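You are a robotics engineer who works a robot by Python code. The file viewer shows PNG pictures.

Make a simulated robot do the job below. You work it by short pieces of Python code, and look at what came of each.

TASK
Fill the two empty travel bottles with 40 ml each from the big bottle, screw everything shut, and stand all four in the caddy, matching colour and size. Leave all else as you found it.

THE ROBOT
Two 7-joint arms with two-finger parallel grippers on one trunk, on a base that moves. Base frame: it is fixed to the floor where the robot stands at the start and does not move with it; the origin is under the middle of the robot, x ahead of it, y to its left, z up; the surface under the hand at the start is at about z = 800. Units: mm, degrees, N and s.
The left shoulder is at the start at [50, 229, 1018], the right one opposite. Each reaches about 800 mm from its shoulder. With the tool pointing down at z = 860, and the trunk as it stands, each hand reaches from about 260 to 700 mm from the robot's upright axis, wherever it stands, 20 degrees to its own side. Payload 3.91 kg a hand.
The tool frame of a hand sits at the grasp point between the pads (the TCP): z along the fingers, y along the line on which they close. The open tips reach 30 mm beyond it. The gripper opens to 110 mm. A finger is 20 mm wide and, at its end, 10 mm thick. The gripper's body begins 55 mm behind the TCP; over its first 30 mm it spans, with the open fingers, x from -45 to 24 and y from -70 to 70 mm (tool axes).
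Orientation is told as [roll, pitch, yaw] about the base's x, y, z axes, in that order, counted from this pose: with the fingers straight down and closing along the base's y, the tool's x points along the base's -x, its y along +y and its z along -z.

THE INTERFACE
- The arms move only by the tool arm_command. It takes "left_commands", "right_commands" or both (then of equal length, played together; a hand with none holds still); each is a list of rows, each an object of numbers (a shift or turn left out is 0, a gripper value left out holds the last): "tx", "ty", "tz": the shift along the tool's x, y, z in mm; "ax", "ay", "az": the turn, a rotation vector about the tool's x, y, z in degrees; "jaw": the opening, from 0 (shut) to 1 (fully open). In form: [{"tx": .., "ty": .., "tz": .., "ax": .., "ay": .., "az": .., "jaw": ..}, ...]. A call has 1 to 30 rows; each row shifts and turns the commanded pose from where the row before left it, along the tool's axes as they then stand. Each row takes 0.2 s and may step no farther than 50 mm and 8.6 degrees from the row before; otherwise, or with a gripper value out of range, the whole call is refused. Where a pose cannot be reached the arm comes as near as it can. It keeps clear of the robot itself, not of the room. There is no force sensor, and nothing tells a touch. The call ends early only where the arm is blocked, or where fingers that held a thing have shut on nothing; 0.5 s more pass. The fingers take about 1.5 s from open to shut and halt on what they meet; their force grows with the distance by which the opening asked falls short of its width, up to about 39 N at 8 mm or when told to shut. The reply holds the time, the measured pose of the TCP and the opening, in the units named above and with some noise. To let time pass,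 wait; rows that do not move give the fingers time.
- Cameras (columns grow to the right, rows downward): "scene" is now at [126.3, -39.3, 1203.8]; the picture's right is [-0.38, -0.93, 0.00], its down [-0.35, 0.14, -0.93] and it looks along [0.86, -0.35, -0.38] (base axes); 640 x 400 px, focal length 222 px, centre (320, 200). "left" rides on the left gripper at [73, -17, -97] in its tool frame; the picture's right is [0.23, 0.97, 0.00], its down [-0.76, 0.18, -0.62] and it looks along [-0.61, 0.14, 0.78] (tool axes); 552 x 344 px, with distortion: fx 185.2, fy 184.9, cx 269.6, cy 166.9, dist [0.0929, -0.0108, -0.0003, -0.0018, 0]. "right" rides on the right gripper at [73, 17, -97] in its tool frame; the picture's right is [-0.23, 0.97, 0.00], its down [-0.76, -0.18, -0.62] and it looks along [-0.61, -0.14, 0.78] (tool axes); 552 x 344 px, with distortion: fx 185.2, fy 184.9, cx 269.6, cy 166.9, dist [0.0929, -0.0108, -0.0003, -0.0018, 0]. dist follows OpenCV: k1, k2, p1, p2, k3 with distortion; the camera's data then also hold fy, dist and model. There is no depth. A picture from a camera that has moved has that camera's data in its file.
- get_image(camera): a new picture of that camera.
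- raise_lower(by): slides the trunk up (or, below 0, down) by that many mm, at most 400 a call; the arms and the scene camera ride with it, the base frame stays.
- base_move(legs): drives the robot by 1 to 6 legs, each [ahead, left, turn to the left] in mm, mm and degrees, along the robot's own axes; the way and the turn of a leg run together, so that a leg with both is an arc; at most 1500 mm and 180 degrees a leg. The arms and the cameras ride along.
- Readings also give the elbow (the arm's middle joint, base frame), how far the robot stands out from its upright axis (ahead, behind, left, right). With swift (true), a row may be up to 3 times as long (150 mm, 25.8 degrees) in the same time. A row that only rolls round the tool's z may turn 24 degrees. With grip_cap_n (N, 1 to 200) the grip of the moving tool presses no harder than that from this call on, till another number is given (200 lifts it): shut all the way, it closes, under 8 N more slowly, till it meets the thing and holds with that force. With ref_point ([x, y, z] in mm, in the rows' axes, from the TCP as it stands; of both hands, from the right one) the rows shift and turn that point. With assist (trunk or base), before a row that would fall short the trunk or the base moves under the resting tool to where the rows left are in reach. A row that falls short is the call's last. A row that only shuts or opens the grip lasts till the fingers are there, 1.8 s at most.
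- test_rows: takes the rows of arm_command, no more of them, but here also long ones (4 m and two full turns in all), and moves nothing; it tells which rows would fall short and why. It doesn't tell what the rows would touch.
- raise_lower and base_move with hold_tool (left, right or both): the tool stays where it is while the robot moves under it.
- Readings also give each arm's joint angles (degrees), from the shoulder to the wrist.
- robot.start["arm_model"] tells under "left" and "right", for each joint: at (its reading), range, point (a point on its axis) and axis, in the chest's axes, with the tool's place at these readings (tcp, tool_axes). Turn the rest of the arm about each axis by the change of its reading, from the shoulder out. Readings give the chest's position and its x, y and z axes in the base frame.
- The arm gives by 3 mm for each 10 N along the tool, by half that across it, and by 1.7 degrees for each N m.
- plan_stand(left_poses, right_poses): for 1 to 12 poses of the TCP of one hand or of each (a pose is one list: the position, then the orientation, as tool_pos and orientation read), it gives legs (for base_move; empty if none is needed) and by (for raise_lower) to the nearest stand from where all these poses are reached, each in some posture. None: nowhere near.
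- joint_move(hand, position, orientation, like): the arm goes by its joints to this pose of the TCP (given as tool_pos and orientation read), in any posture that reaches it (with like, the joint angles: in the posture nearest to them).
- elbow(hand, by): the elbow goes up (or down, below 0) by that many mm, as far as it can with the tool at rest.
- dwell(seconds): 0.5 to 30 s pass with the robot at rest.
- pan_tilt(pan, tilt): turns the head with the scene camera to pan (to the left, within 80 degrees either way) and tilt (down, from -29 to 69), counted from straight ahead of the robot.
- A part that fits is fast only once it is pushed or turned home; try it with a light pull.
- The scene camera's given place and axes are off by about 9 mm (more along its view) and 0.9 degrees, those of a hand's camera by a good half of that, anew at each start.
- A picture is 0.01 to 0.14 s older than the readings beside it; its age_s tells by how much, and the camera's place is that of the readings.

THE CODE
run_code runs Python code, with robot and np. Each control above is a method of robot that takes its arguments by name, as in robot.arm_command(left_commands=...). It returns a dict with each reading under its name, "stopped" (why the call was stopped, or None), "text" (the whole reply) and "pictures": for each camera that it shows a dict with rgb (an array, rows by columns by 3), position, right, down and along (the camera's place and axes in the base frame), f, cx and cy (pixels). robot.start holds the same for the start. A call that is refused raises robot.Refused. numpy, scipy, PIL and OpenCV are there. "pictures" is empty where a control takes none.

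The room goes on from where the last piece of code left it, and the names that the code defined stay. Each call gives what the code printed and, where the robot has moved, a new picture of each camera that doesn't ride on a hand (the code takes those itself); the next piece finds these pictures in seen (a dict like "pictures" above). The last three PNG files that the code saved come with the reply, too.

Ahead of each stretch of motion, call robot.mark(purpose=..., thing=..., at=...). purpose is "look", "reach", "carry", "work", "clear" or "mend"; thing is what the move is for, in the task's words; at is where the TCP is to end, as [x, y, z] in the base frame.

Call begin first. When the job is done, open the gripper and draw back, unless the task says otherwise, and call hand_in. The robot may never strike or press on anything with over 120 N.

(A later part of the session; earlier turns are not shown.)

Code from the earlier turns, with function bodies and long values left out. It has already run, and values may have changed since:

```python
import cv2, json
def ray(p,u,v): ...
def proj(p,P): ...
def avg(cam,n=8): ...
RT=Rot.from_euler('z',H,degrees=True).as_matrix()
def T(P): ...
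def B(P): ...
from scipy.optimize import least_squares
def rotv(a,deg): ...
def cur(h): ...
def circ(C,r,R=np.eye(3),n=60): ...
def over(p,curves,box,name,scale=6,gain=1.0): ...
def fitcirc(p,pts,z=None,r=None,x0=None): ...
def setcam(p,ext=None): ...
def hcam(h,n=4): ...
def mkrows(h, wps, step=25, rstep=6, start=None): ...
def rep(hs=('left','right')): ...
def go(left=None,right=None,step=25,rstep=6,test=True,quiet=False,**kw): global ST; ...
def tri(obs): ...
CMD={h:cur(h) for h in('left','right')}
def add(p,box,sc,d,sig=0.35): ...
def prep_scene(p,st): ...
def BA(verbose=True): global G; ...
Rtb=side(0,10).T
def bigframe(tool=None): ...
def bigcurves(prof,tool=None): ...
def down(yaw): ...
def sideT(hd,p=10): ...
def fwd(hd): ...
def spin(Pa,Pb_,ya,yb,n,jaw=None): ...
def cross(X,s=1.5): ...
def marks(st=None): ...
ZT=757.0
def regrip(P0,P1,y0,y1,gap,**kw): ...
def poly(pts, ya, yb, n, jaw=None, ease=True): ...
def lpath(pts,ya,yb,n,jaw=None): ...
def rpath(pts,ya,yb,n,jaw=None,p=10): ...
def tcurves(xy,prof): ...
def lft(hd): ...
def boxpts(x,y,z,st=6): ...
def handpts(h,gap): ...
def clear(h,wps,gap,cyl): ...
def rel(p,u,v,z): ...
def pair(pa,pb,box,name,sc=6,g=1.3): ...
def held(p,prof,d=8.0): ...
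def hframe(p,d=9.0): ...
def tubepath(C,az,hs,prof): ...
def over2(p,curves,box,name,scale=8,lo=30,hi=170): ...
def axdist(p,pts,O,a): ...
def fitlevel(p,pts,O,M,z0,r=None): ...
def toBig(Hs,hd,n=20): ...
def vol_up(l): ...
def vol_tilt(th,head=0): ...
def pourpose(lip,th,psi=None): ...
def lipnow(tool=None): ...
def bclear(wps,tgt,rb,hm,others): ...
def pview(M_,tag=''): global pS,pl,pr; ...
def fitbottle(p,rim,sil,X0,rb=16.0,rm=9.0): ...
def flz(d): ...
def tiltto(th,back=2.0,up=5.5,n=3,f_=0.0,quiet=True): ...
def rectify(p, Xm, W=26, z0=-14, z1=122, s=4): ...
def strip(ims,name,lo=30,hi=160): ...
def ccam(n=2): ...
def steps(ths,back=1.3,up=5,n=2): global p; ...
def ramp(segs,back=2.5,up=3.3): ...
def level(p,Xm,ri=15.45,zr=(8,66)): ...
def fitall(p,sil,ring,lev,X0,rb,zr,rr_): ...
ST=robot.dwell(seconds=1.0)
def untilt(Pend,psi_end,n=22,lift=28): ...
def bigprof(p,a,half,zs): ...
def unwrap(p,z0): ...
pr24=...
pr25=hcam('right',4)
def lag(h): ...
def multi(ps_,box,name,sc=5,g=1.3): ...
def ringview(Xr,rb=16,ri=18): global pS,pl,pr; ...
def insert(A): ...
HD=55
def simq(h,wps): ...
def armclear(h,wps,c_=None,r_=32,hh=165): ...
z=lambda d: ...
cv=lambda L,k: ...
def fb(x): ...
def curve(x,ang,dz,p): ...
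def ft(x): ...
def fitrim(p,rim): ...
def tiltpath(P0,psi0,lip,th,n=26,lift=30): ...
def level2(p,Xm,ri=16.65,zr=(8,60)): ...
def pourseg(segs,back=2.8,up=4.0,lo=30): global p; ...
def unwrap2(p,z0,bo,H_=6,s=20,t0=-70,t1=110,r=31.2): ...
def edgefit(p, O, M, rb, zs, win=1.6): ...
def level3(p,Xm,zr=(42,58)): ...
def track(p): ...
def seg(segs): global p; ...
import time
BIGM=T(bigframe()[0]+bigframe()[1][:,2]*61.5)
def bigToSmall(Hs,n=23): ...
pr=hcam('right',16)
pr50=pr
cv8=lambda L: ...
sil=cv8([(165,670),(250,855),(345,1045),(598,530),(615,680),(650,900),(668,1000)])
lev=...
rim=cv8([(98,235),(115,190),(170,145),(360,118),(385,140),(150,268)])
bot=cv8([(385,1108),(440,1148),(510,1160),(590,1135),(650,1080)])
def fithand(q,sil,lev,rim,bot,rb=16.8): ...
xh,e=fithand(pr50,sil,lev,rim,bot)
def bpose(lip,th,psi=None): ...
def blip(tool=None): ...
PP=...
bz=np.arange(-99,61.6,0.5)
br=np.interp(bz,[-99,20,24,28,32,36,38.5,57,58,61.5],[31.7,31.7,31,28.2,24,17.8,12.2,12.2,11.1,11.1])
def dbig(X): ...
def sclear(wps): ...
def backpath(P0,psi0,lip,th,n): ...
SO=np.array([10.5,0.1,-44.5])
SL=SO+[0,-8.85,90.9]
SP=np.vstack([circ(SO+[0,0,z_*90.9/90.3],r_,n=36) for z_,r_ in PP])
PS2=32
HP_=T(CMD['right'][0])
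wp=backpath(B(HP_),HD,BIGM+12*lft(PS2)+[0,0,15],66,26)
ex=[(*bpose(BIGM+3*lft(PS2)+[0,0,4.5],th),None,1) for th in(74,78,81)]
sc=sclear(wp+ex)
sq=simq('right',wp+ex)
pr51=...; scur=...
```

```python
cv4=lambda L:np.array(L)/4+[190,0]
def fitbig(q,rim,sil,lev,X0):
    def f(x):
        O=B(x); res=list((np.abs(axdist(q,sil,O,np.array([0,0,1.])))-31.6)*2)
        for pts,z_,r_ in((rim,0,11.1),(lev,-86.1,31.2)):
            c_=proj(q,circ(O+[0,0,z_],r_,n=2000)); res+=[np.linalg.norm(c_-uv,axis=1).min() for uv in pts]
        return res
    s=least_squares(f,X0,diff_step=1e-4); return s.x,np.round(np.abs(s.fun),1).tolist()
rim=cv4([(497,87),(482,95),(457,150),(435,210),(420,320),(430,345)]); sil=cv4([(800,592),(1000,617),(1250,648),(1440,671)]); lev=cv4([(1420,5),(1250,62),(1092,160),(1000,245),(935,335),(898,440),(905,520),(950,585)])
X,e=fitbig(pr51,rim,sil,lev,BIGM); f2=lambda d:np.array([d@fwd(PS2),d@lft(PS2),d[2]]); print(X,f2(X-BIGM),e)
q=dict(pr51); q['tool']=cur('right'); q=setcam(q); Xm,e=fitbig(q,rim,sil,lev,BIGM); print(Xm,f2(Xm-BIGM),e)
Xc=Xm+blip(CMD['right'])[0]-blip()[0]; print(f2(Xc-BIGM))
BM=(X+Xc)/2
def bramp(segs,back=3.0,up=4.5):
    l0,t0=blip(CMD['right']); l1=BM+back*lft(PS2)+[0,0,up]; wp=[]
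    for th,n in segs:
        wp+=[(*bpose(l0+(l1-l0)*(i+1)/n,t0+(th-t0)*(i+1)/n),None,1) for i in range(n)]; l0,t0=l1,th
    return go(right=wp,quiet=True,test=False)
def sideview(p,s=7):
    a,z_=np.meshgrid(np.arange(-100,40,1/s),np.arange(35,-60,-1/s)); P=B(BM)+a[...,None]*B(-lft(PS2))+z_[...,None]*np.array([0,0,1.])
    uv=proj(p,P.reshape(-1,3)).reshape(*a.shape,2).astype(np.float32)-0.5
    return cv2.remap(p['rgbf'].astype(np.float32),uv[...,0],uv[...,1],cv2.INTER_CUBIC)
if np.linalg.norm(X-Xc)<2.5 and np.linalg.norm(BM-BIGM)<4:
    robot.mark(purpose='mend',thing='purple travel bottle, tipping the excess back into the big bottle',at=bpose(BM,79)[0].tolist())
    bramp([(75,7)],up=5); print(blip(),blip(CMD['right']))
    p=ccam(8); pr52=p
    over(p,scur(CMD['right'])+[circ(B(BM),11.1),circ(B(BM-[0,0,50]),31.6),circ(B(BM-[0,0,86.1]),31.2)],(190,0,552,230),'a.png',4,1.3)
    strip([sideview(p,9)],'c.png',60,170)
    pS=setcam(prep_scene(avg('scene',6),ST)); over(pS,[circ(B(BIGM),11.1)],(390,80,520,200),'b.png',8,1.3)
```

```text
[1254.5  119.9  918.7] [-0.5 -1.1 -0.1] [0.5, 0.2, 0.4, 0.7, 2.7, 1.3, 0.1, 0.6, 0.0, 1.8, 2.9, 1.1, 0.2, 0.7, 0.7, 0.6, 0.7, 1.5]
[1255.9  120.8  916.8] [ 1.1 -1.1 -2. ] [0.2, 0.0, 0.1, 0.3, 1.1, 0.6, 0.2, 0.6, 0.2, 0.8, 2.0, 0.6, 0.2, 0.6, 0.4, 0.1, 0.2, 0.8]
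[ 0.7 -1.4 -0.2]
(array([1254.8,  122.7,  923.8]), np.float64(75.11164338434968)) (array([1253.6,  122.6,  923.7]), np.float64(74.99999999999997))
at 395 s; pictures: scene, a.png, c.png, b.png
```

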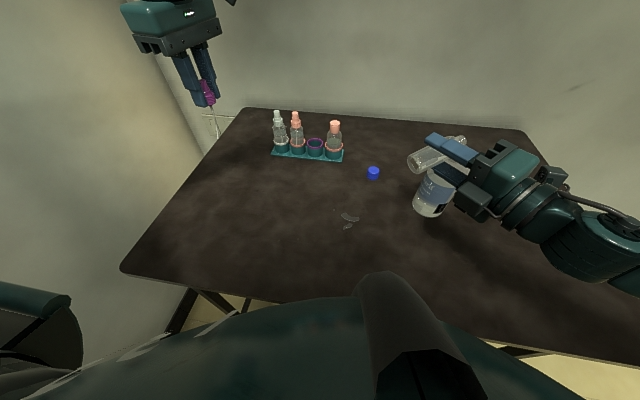

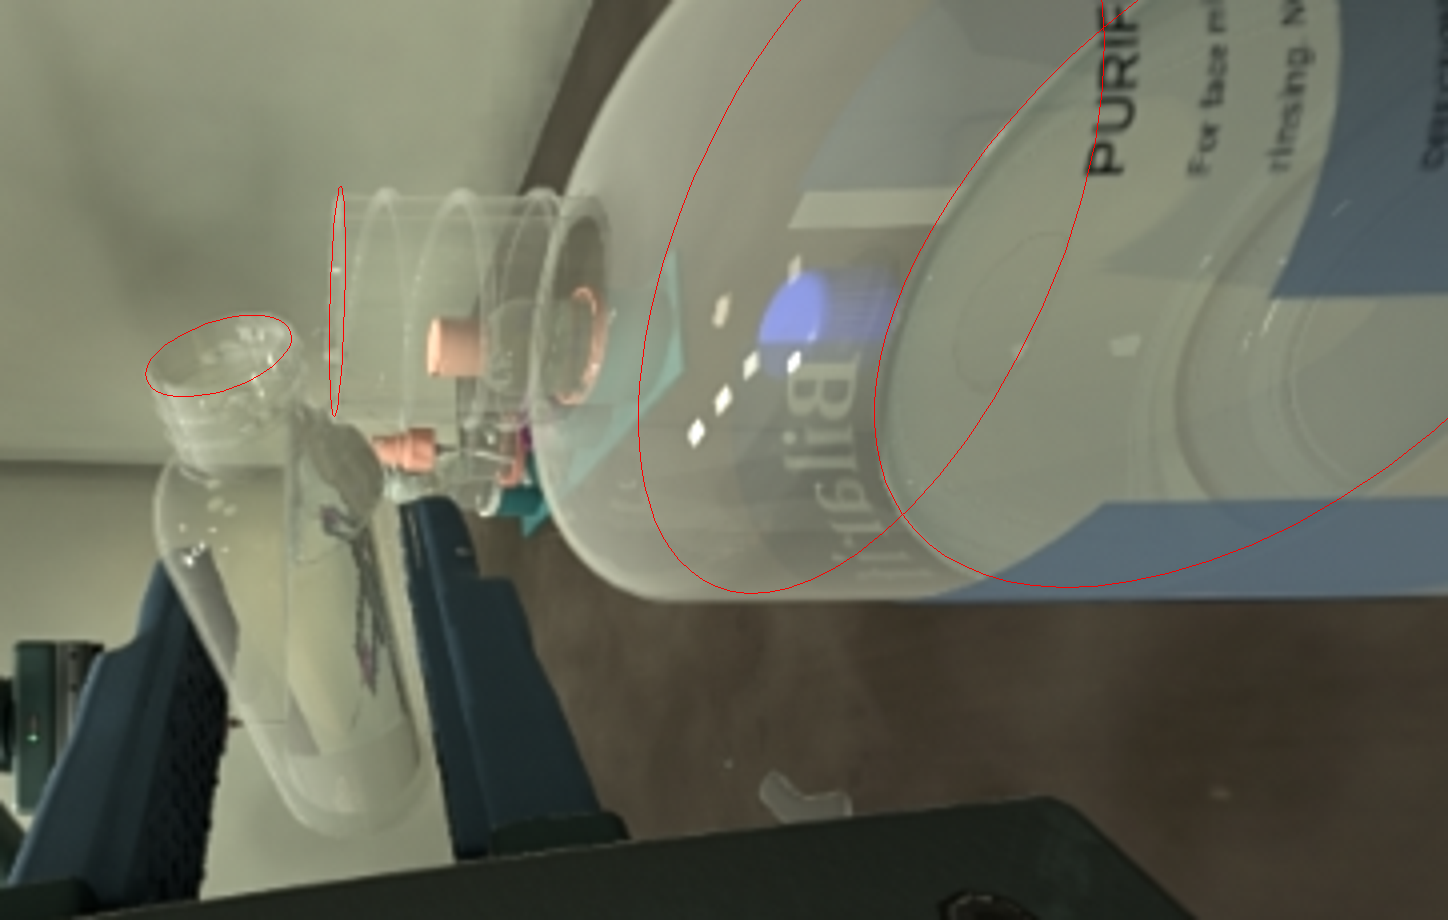

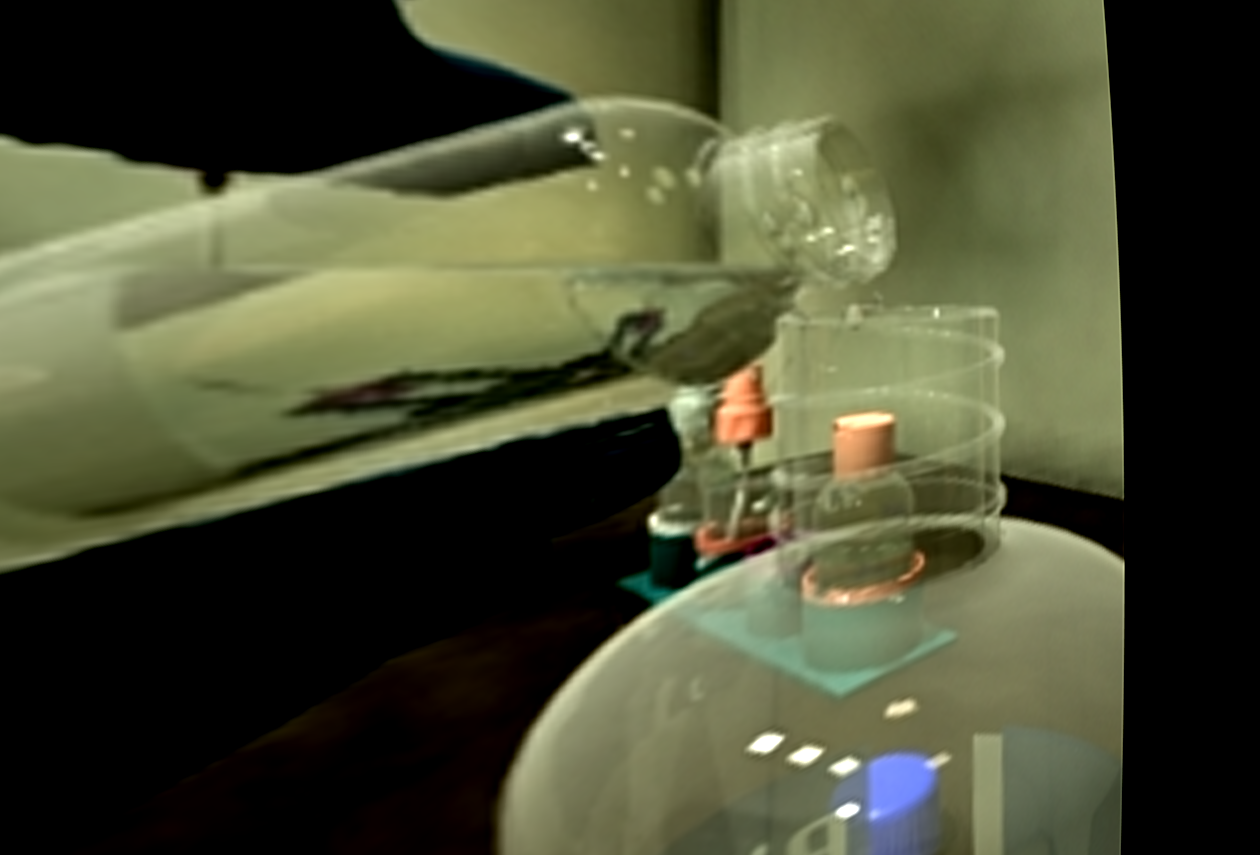

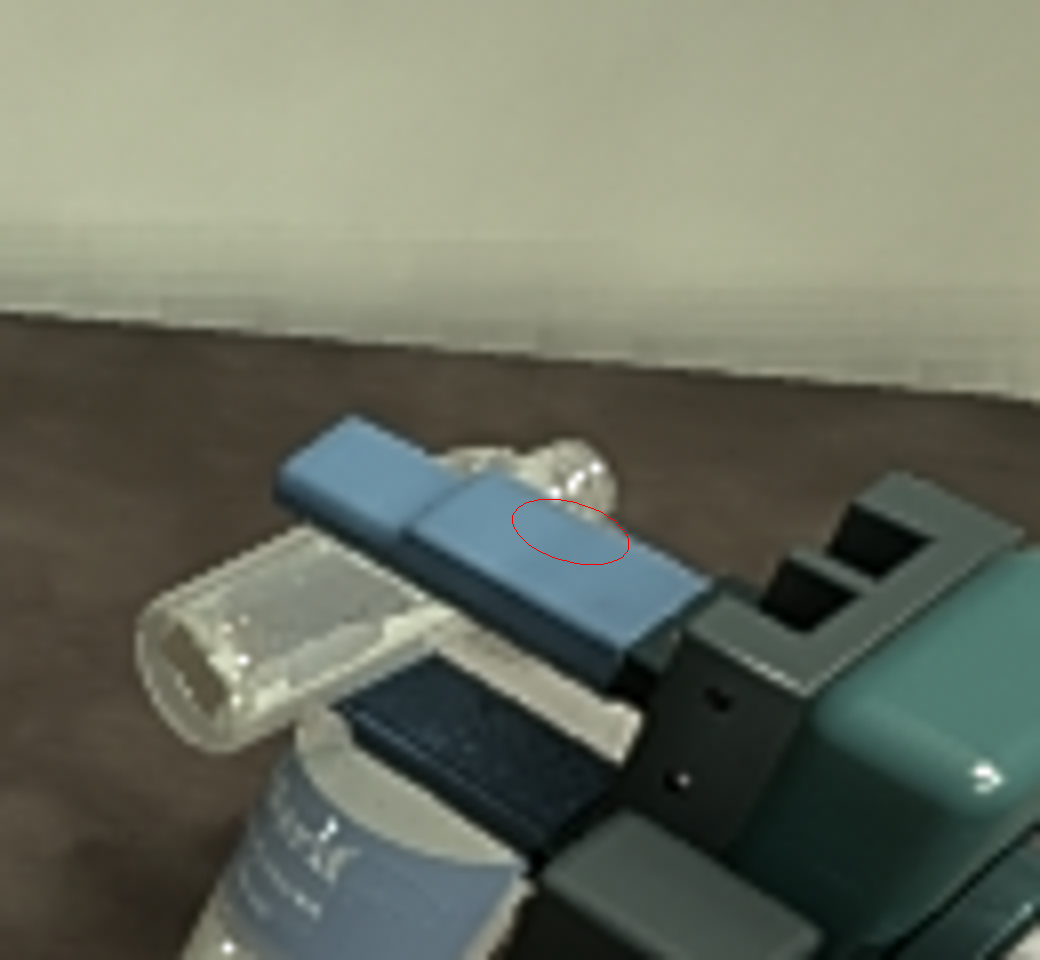

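```python
rim=cv4([(339,192),(331,270),(333,420)]); sil=cv4([(700,601),(1000,600),(1250,597),(1440,595)]); lev=cv4([(985,155),(915,280),(885,400),(905,520)])
X,e=fitbig(pr52,rim,sil,lev,BM); print(f2(X-BM),e)
q=dict(pr52); q['tool']=cur('right'); q=setcam(q); Xm,e=fitbig(q,rim,sil,lev,BIGM); Xc=Xm+blip(CMD['right'])[0]-blip()[0]; print(f2(Xc-BM),e)
g=np.arange(-17,17,0.25)+0.125; zs=np.arange(1.0,90.3,0.25)+0.125; Yg,Zg=np.meshgrid(g,zs)
rig=np.interp(Zg,[z_ for z_,_ in PP[:12]]+[90.3],[r_ for _,r_ in PP[:12]]+[8.9])-np.interp(Zg,[74,78],[0.55,1.4]); Wg=2*np.sqrt(np.maximum(rig**2-Yg**2,0))*0.0625/1000
def vol(p):
    P,R=p['tool']; M=R@Rtb; O=P+M@SO; th=np.arccos(M[2,2]); s_,c_=np.sin(th),np.cos(th); h0=90.9*c_-7.5*s_
    za,h=np.meshgrid(np.arange(42,66,1.),np.arange(-5,6,0.05)); y=(h+h0-za*c_)/s_; x=-np.sqrt(16.35**2-y**2)
    uv=(proj(p,np.stack([x,y,za],-1).reshape(-1,3)@M.T+O)-0.5).reshape(*y.shape,2).astype(np.float32)
    v=cv2.remap(p['rgbf'].astype(np.float32),uv[...,0],uv[...,1],cv2.INTER_CUBIC).mean((1,2)); gr=np.gradient(cv2.GaussianBlur(v[:,None],(1,0),sigmaX=1,sigmaY=2)[:,0]); k=gr.argmax(); hh=h[k,0]
    return round(float(hh),2),round(float(Wg[Zg*c_+Yg*s_-h0<hh].sum()),1),round(float(gr[k]),2)
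print('start',vol(pr52))
D=(X+Xc)/2-BM
if np.linalg.norm(D)<3:
    BM=BM+D; LOG3=[pr52]
    for segs in ([(76.5,4),(77.3,8)],[(78.3,16)]):
        bramp(segs,back=3.5,up=4.6); p=ccam(2); LOG3.append(p); print(segs[-1][0],ST['t'],blip()[1],vol(p))
    strip([np.vstack([sideview(q,9)[90:450,100:1100] for q in LOG3])],'c.png',60,170)
    over(p,[],(190,0,552,230),'a.png',4,1.3)
```

```text
[-1.5 -0.2  0.1] [0.0, 0.2, 0.0, 0.1, 0.0, 0.1, 0.1, 1.0, 0.4, 1.2, 0.7]
[-1.1 -0.   0.3] [0.1, 0.2, 0.1, 0.2, 0.2, 0.2, 0.1, 1.0, 0.4, 1.2, 0.6]
start (4.95, 54.8, 0.19)
77.3 397.9 76.96945479147941 (-4.25, 30.7, 0.22)
78.3 401.5 78.24876584176658 (-3.55, 30.2, 0.23)
at 402 s; pictures: scene, c.png, a.png
```

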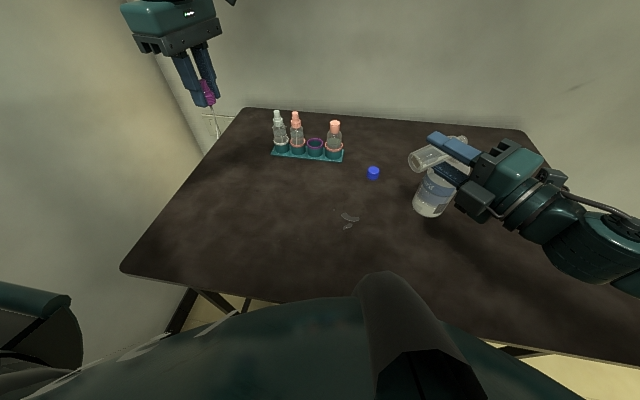

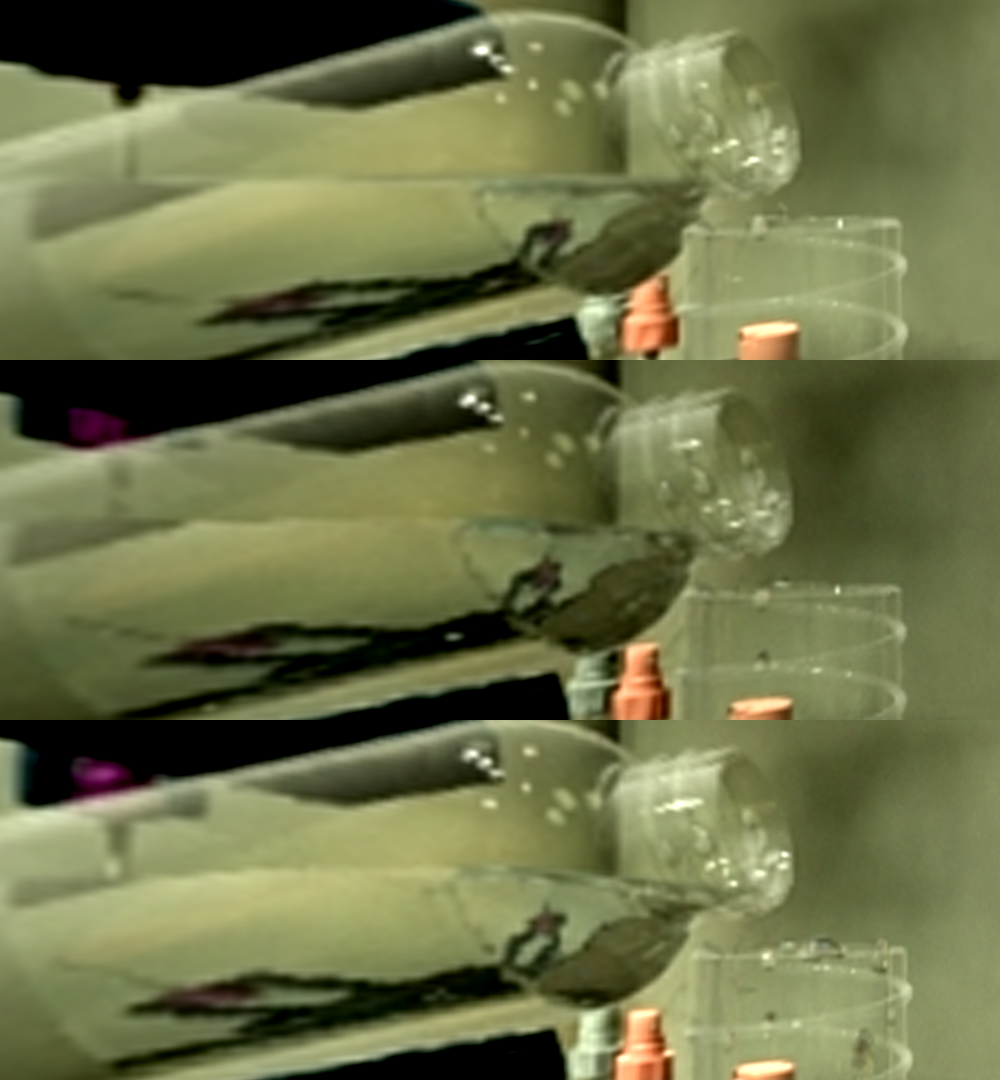

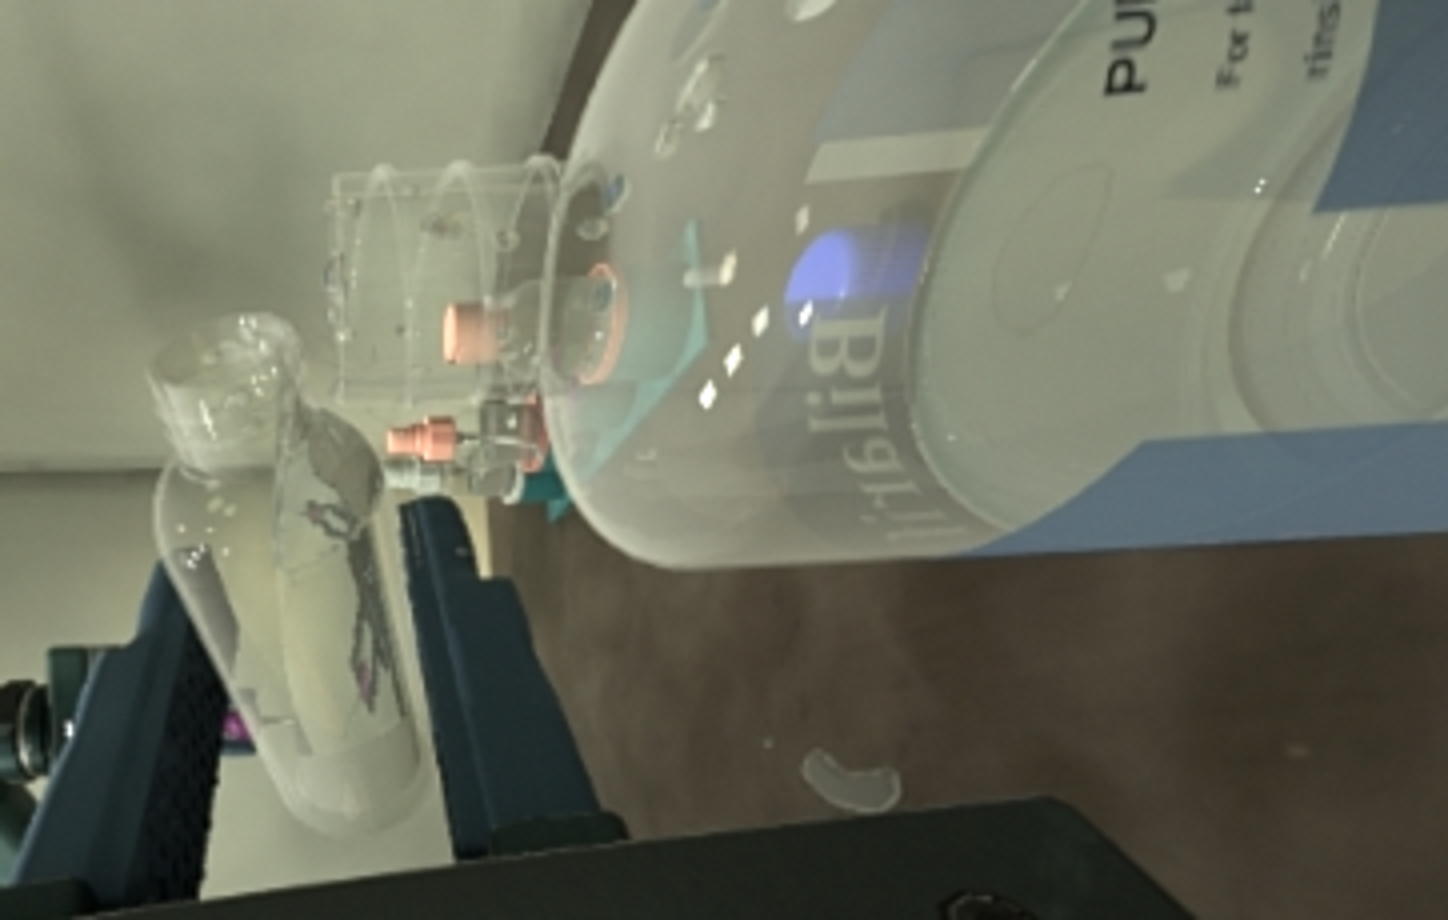

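```python
def wall(p,th=None):
    P,R=p['tool']; M=R@Rtb; O=P+M@SO; th=np.arccos(M[2,2]) if th is None else np.radians(th); s_,c_=np.sin(th),np.cos(th); h0=90.9*c_-7.5*s_
    hs=np.arange(-8,8,0.1); Vs=np.array([Wg[Zg*c_+Yg*s_-h0<k].sum() for k in hs])
    za,V=np.meshgrid(np.arange(28,76,0.1),np.arange(50,34,-0.05)); h=np.interp(V,Vs,hs); y=(h+h0-za*c_)/s_
    r_=np.interp(za,zs,rig[:,0]); x=-np.sqrt(np.maximum(r_**2-y**2,0))
    uv=(proj(p,np.stack([x,y,za],-1).reshape(-1,3)@M.T+O)-0.5).reshape(*y.shape,2).astype(np.float32)
    v=cv2.remap(p['rgbf'].astype(np.float32),uv[...,0],uv[...,1],cv2.INTER_CUBIC); v=(v-v.mean(0,keepdims=True))*6+128
    for V_,c in((43,(255,0,0)),(40,(0,0,255))): v[int((50-V_)*20),::8]=c; v[int((50-V_)*20),1::8]=c
    return v
p=ccam(6); LOG3.append(p); print(ST['t'])
strip([np.vstack([wall(LOG3[0]),wall(LOG3[1])]),np.vstack([wall(LOG3[2]),wall(LOG3[3])])],'b.png',0,255)
strip([np.vstack([sideview(q,9)[90:520,100:1100] for q in LOG3[2:]])],'c.png',60,170)
over(p,[],(190,0,552,230),'a.png',4,1.3)
```

```text
401.5
at 402 s; pictures: b.png, c.png, a.png
```

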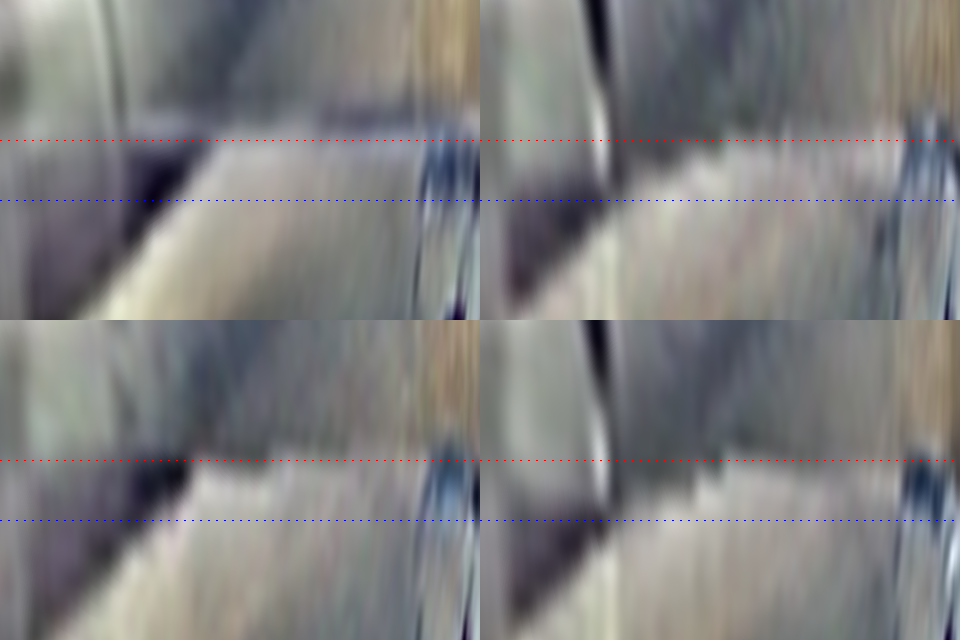

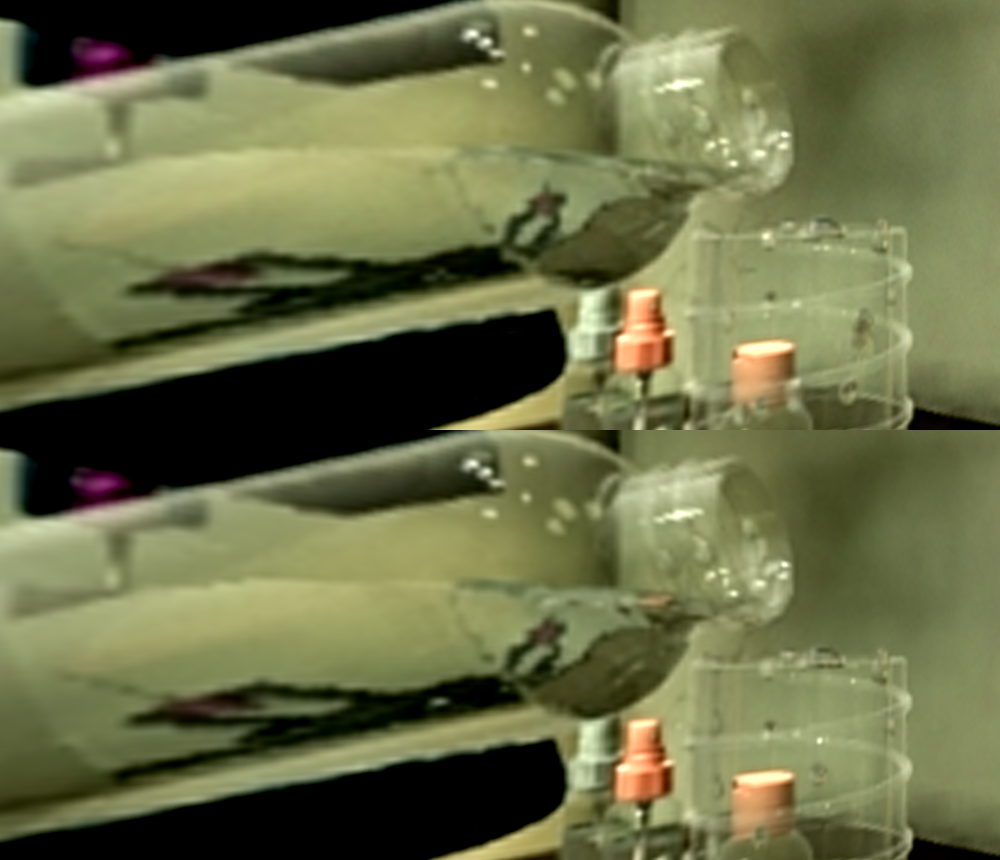

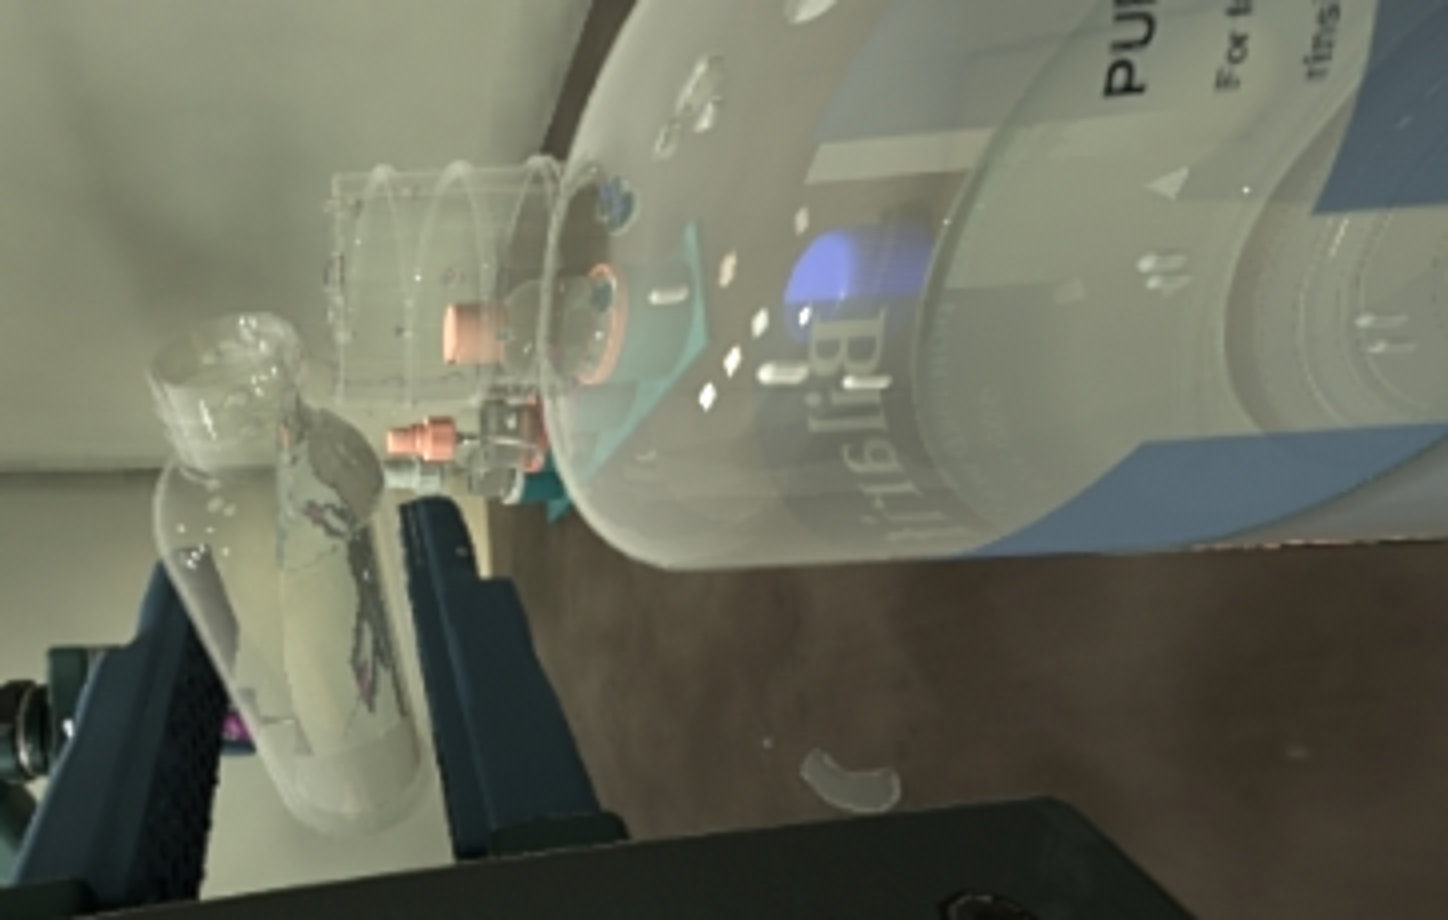

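```python
ST=robot.dwell(seconds=3); p=ccam(6); LOG3.append(p); print(ST['t'],blip()[1])
def rd(p,th=None):
    v=wall(p,th); out=[]
    for a,b,w in((250,390,(1,1,1)),(430,470,(-1,0,0.5))):
        c_=cv2.GaussianBlur((v[:,a:b]@np.array(w)).mean(1)[:,None],(1,0),sigmaX=1,sigmaY=5)[:,0]; gr=np.gradient(c_); k=gr[60:280].argmax()+60; out.append(round(50-k/20,1))
    return out
for q in LOG3: print(rd(q))
strip([np.vstack([wall(LOG3[0]),wall(LOG3[2])]),np.vstack([wall(LOG3[3]),wall(LOG3[4])])],'b.png',0,255)
strip([np.vstack([sideview(q,9)[90:520,100:1100] for q in LOG3[3:]])],'c.png',60,170)
over(p,[],(190,0,552,230),'a.png',4,1.3)
```

```text
405.4 78.15035015330425
[np.float64(43.4), np.float64(42.8)]
[np.float64(42.8), np.float64(43.8)]
[np.float64(42.9), np.float64(43.8)]
[np.float64(42.7), np.float64(42.8)]
[np.float64(42.7), np.float64(42.8)]
at 405 s; pictures: scene, b.png, c.png, a.png
```

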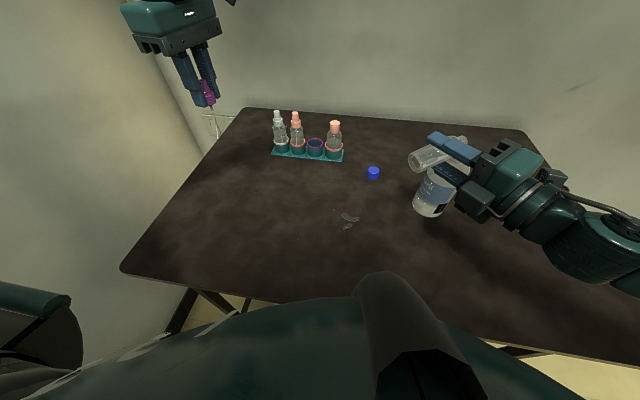

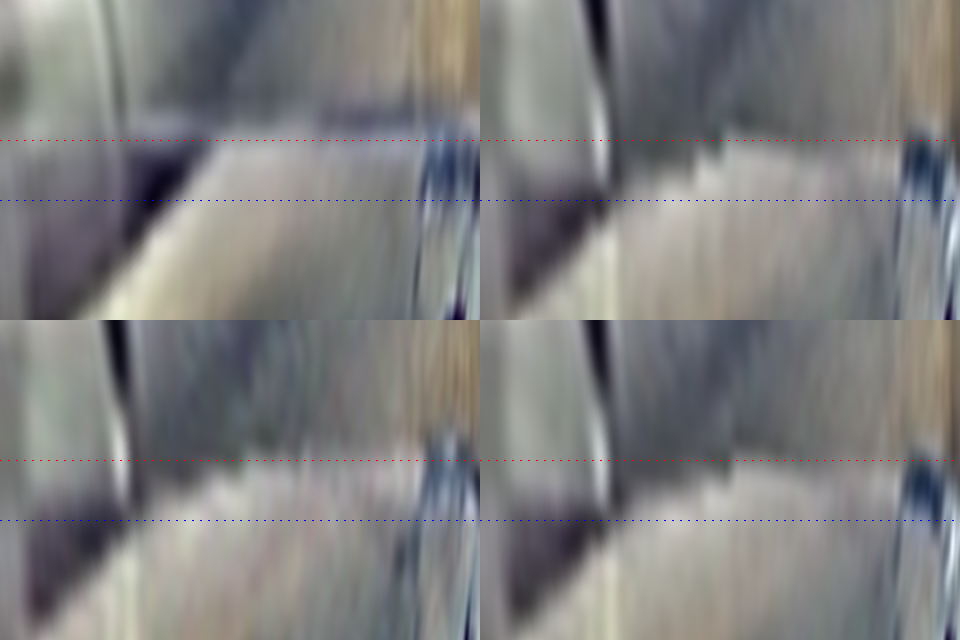

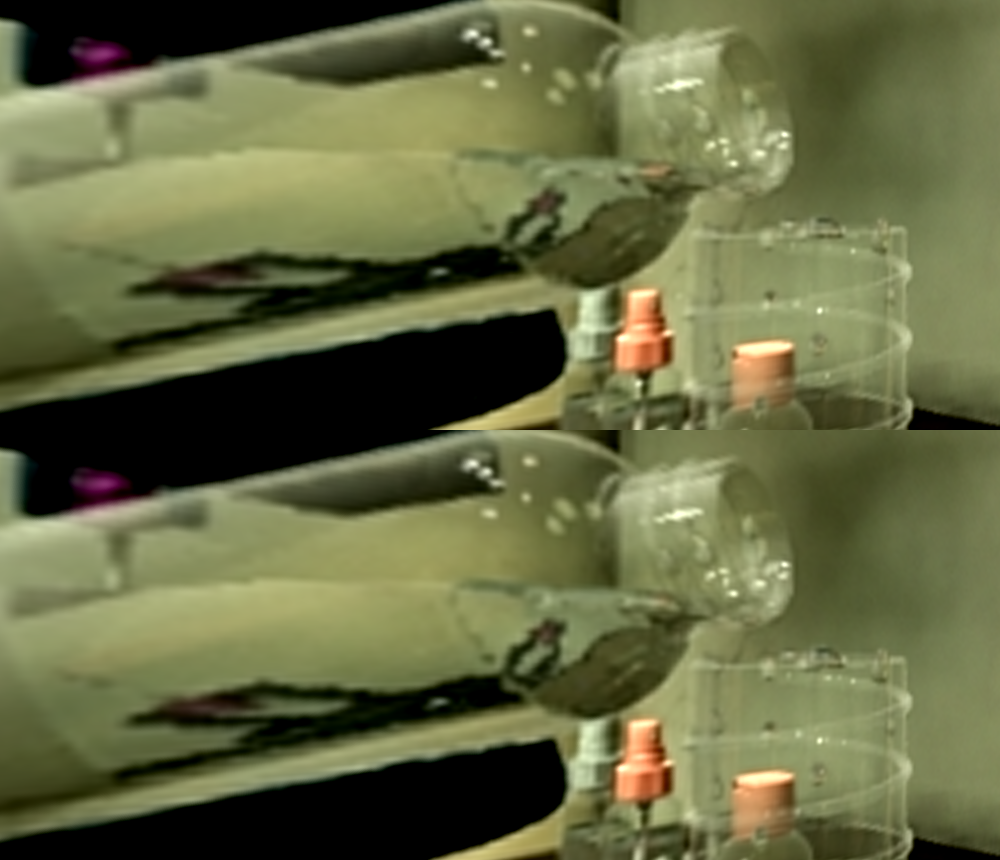

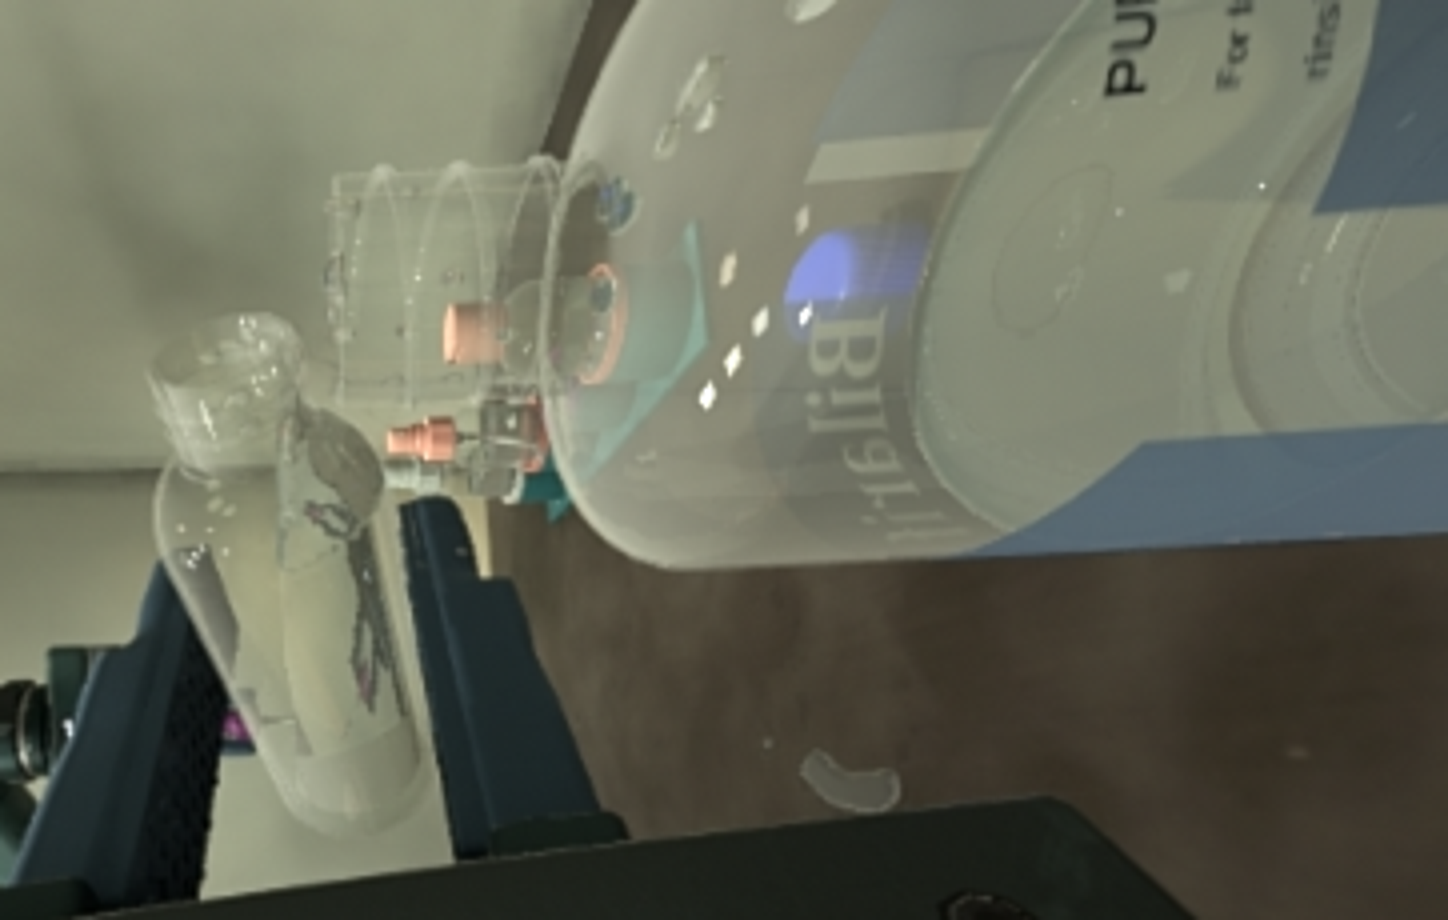

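```python
bramp([(79.35,22),(79.35,3)],back=3.5,up=4.6); p=ccam(6); LOG3.append(p); print(ST['t'],blip()[1],rd(p),rd(p,blip()[1]))
strip([np.vstack([wall(LOG3[0]),wall(LOG3[2])]),np.vstack([wall(LOG3[4]),wall(LOG3[5])])],'b.png',0,255)
strip([np.vstack([sideview(q,9)[90:520,100:1100] for q in LOG3[4:]])],'c.png',60,170)
over(p,[],(190,0,552,230),'a.png',4,1.3)
```

```text
410.5 79.16928666620784 [np.float64(41.6), np.float64(41.6)] [np.float64(41.6), np.float64(42.7)]
at 411 s; pictures: scene, b.png, c.png, a.png
```

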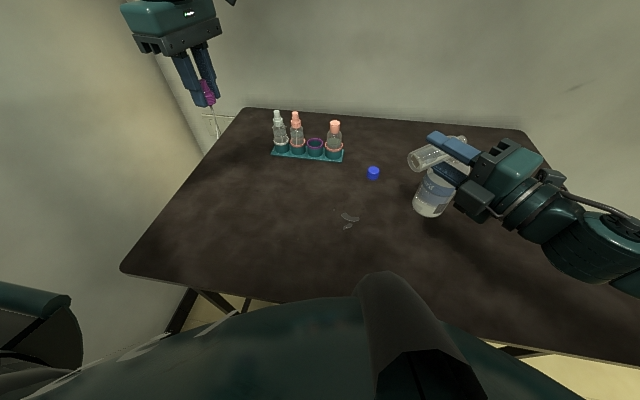

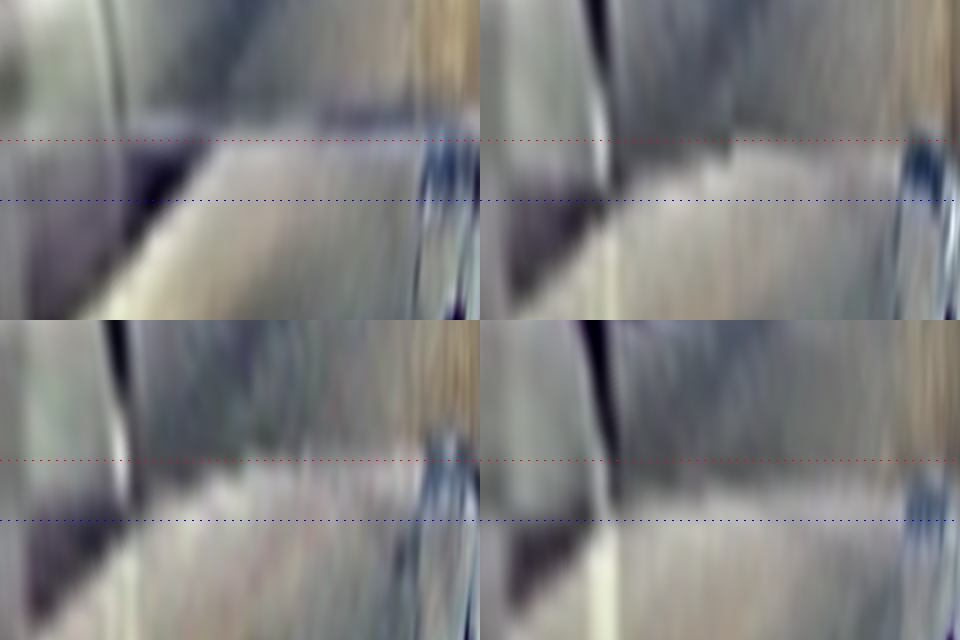

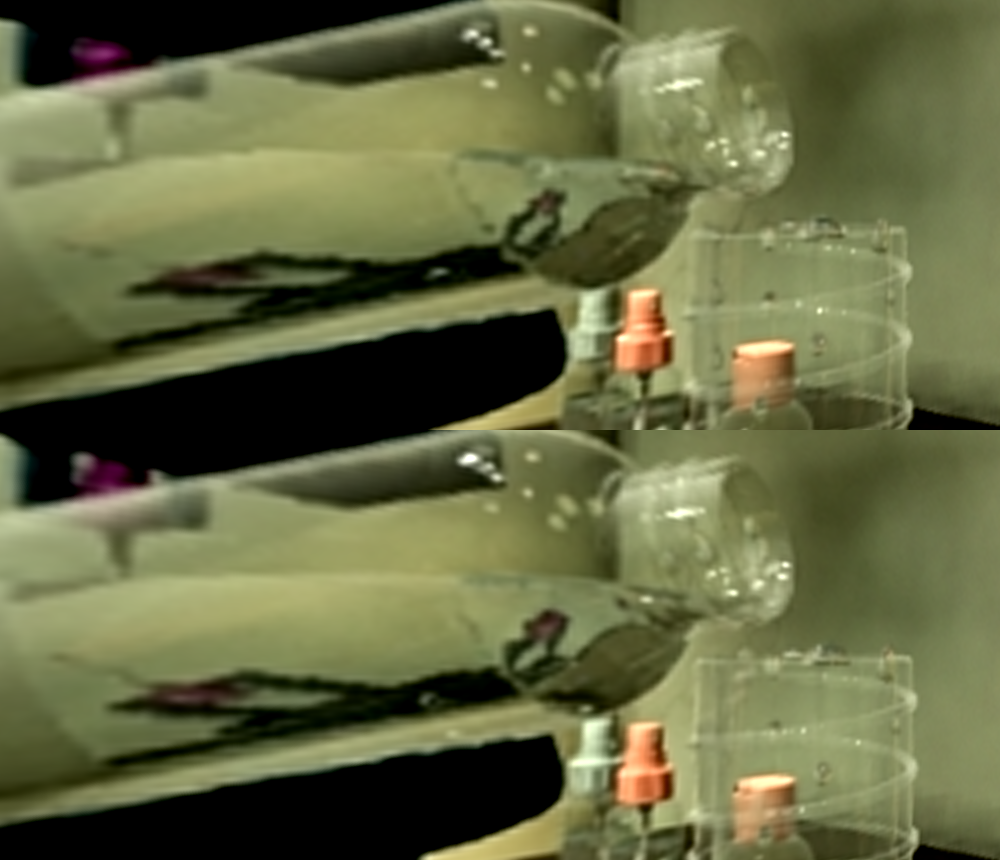

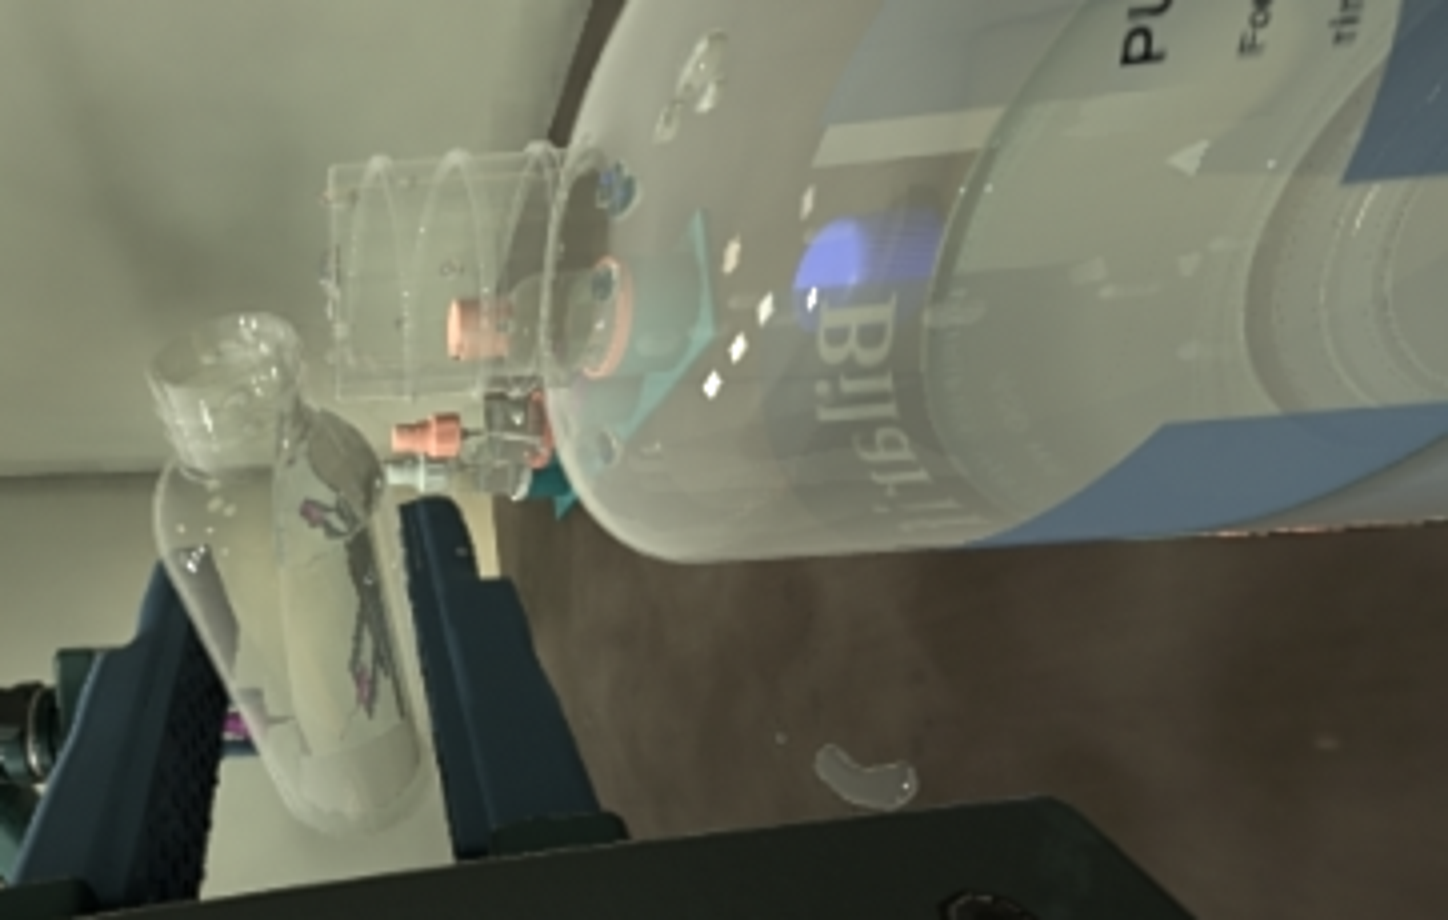

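```python
p=ccam(6); r0=rd(p); print('now',r0); th=79.35
if r0[0]>40.7:
    th+=float(np.clip((r0[0]-40.3)/2.1,0.15,0.6)); bramp([(th,12),(th,3)],back=3.3,up=4.7); p=ccam(6); r0=rd(p); print(th,ST['t'],blip()[1],r0)
LOG3.append(p)
if r0[0]<=40.9:
    bramp([(75,5)],back=3.3,up=5.8); time.sleep(0.6); p=ccam(8); pr53=p; LOG3.append(p); print(ST['t'],blip()[1],rd(p))
strip([np.vstack([wall(LOG3[0]),wall(LOG3[-1])]),np.vstack([wall(LOG3[5]),wall(LOG3[6])])],'b.png',0,255)
strip([np.vstack([sideview(q,9)[90:520,100:1100] for q in (LOG3[0],LOG3[-1])])],'c.png',60,170)
over(p,[],(190,0,552,230),'a.png',4,1.3)
```

```text
now [np.float64(41.6), np.float64(36.8)]
79.94999999999999 414.3 79.69615946795635 [np.float64(40.7), np.float64(40.3)]
415.8 74.91489562612801 [np.float64(42.0), np.float64(40.9)]
at 416 s; pictures: scene, b.png, c.png, a.png
```

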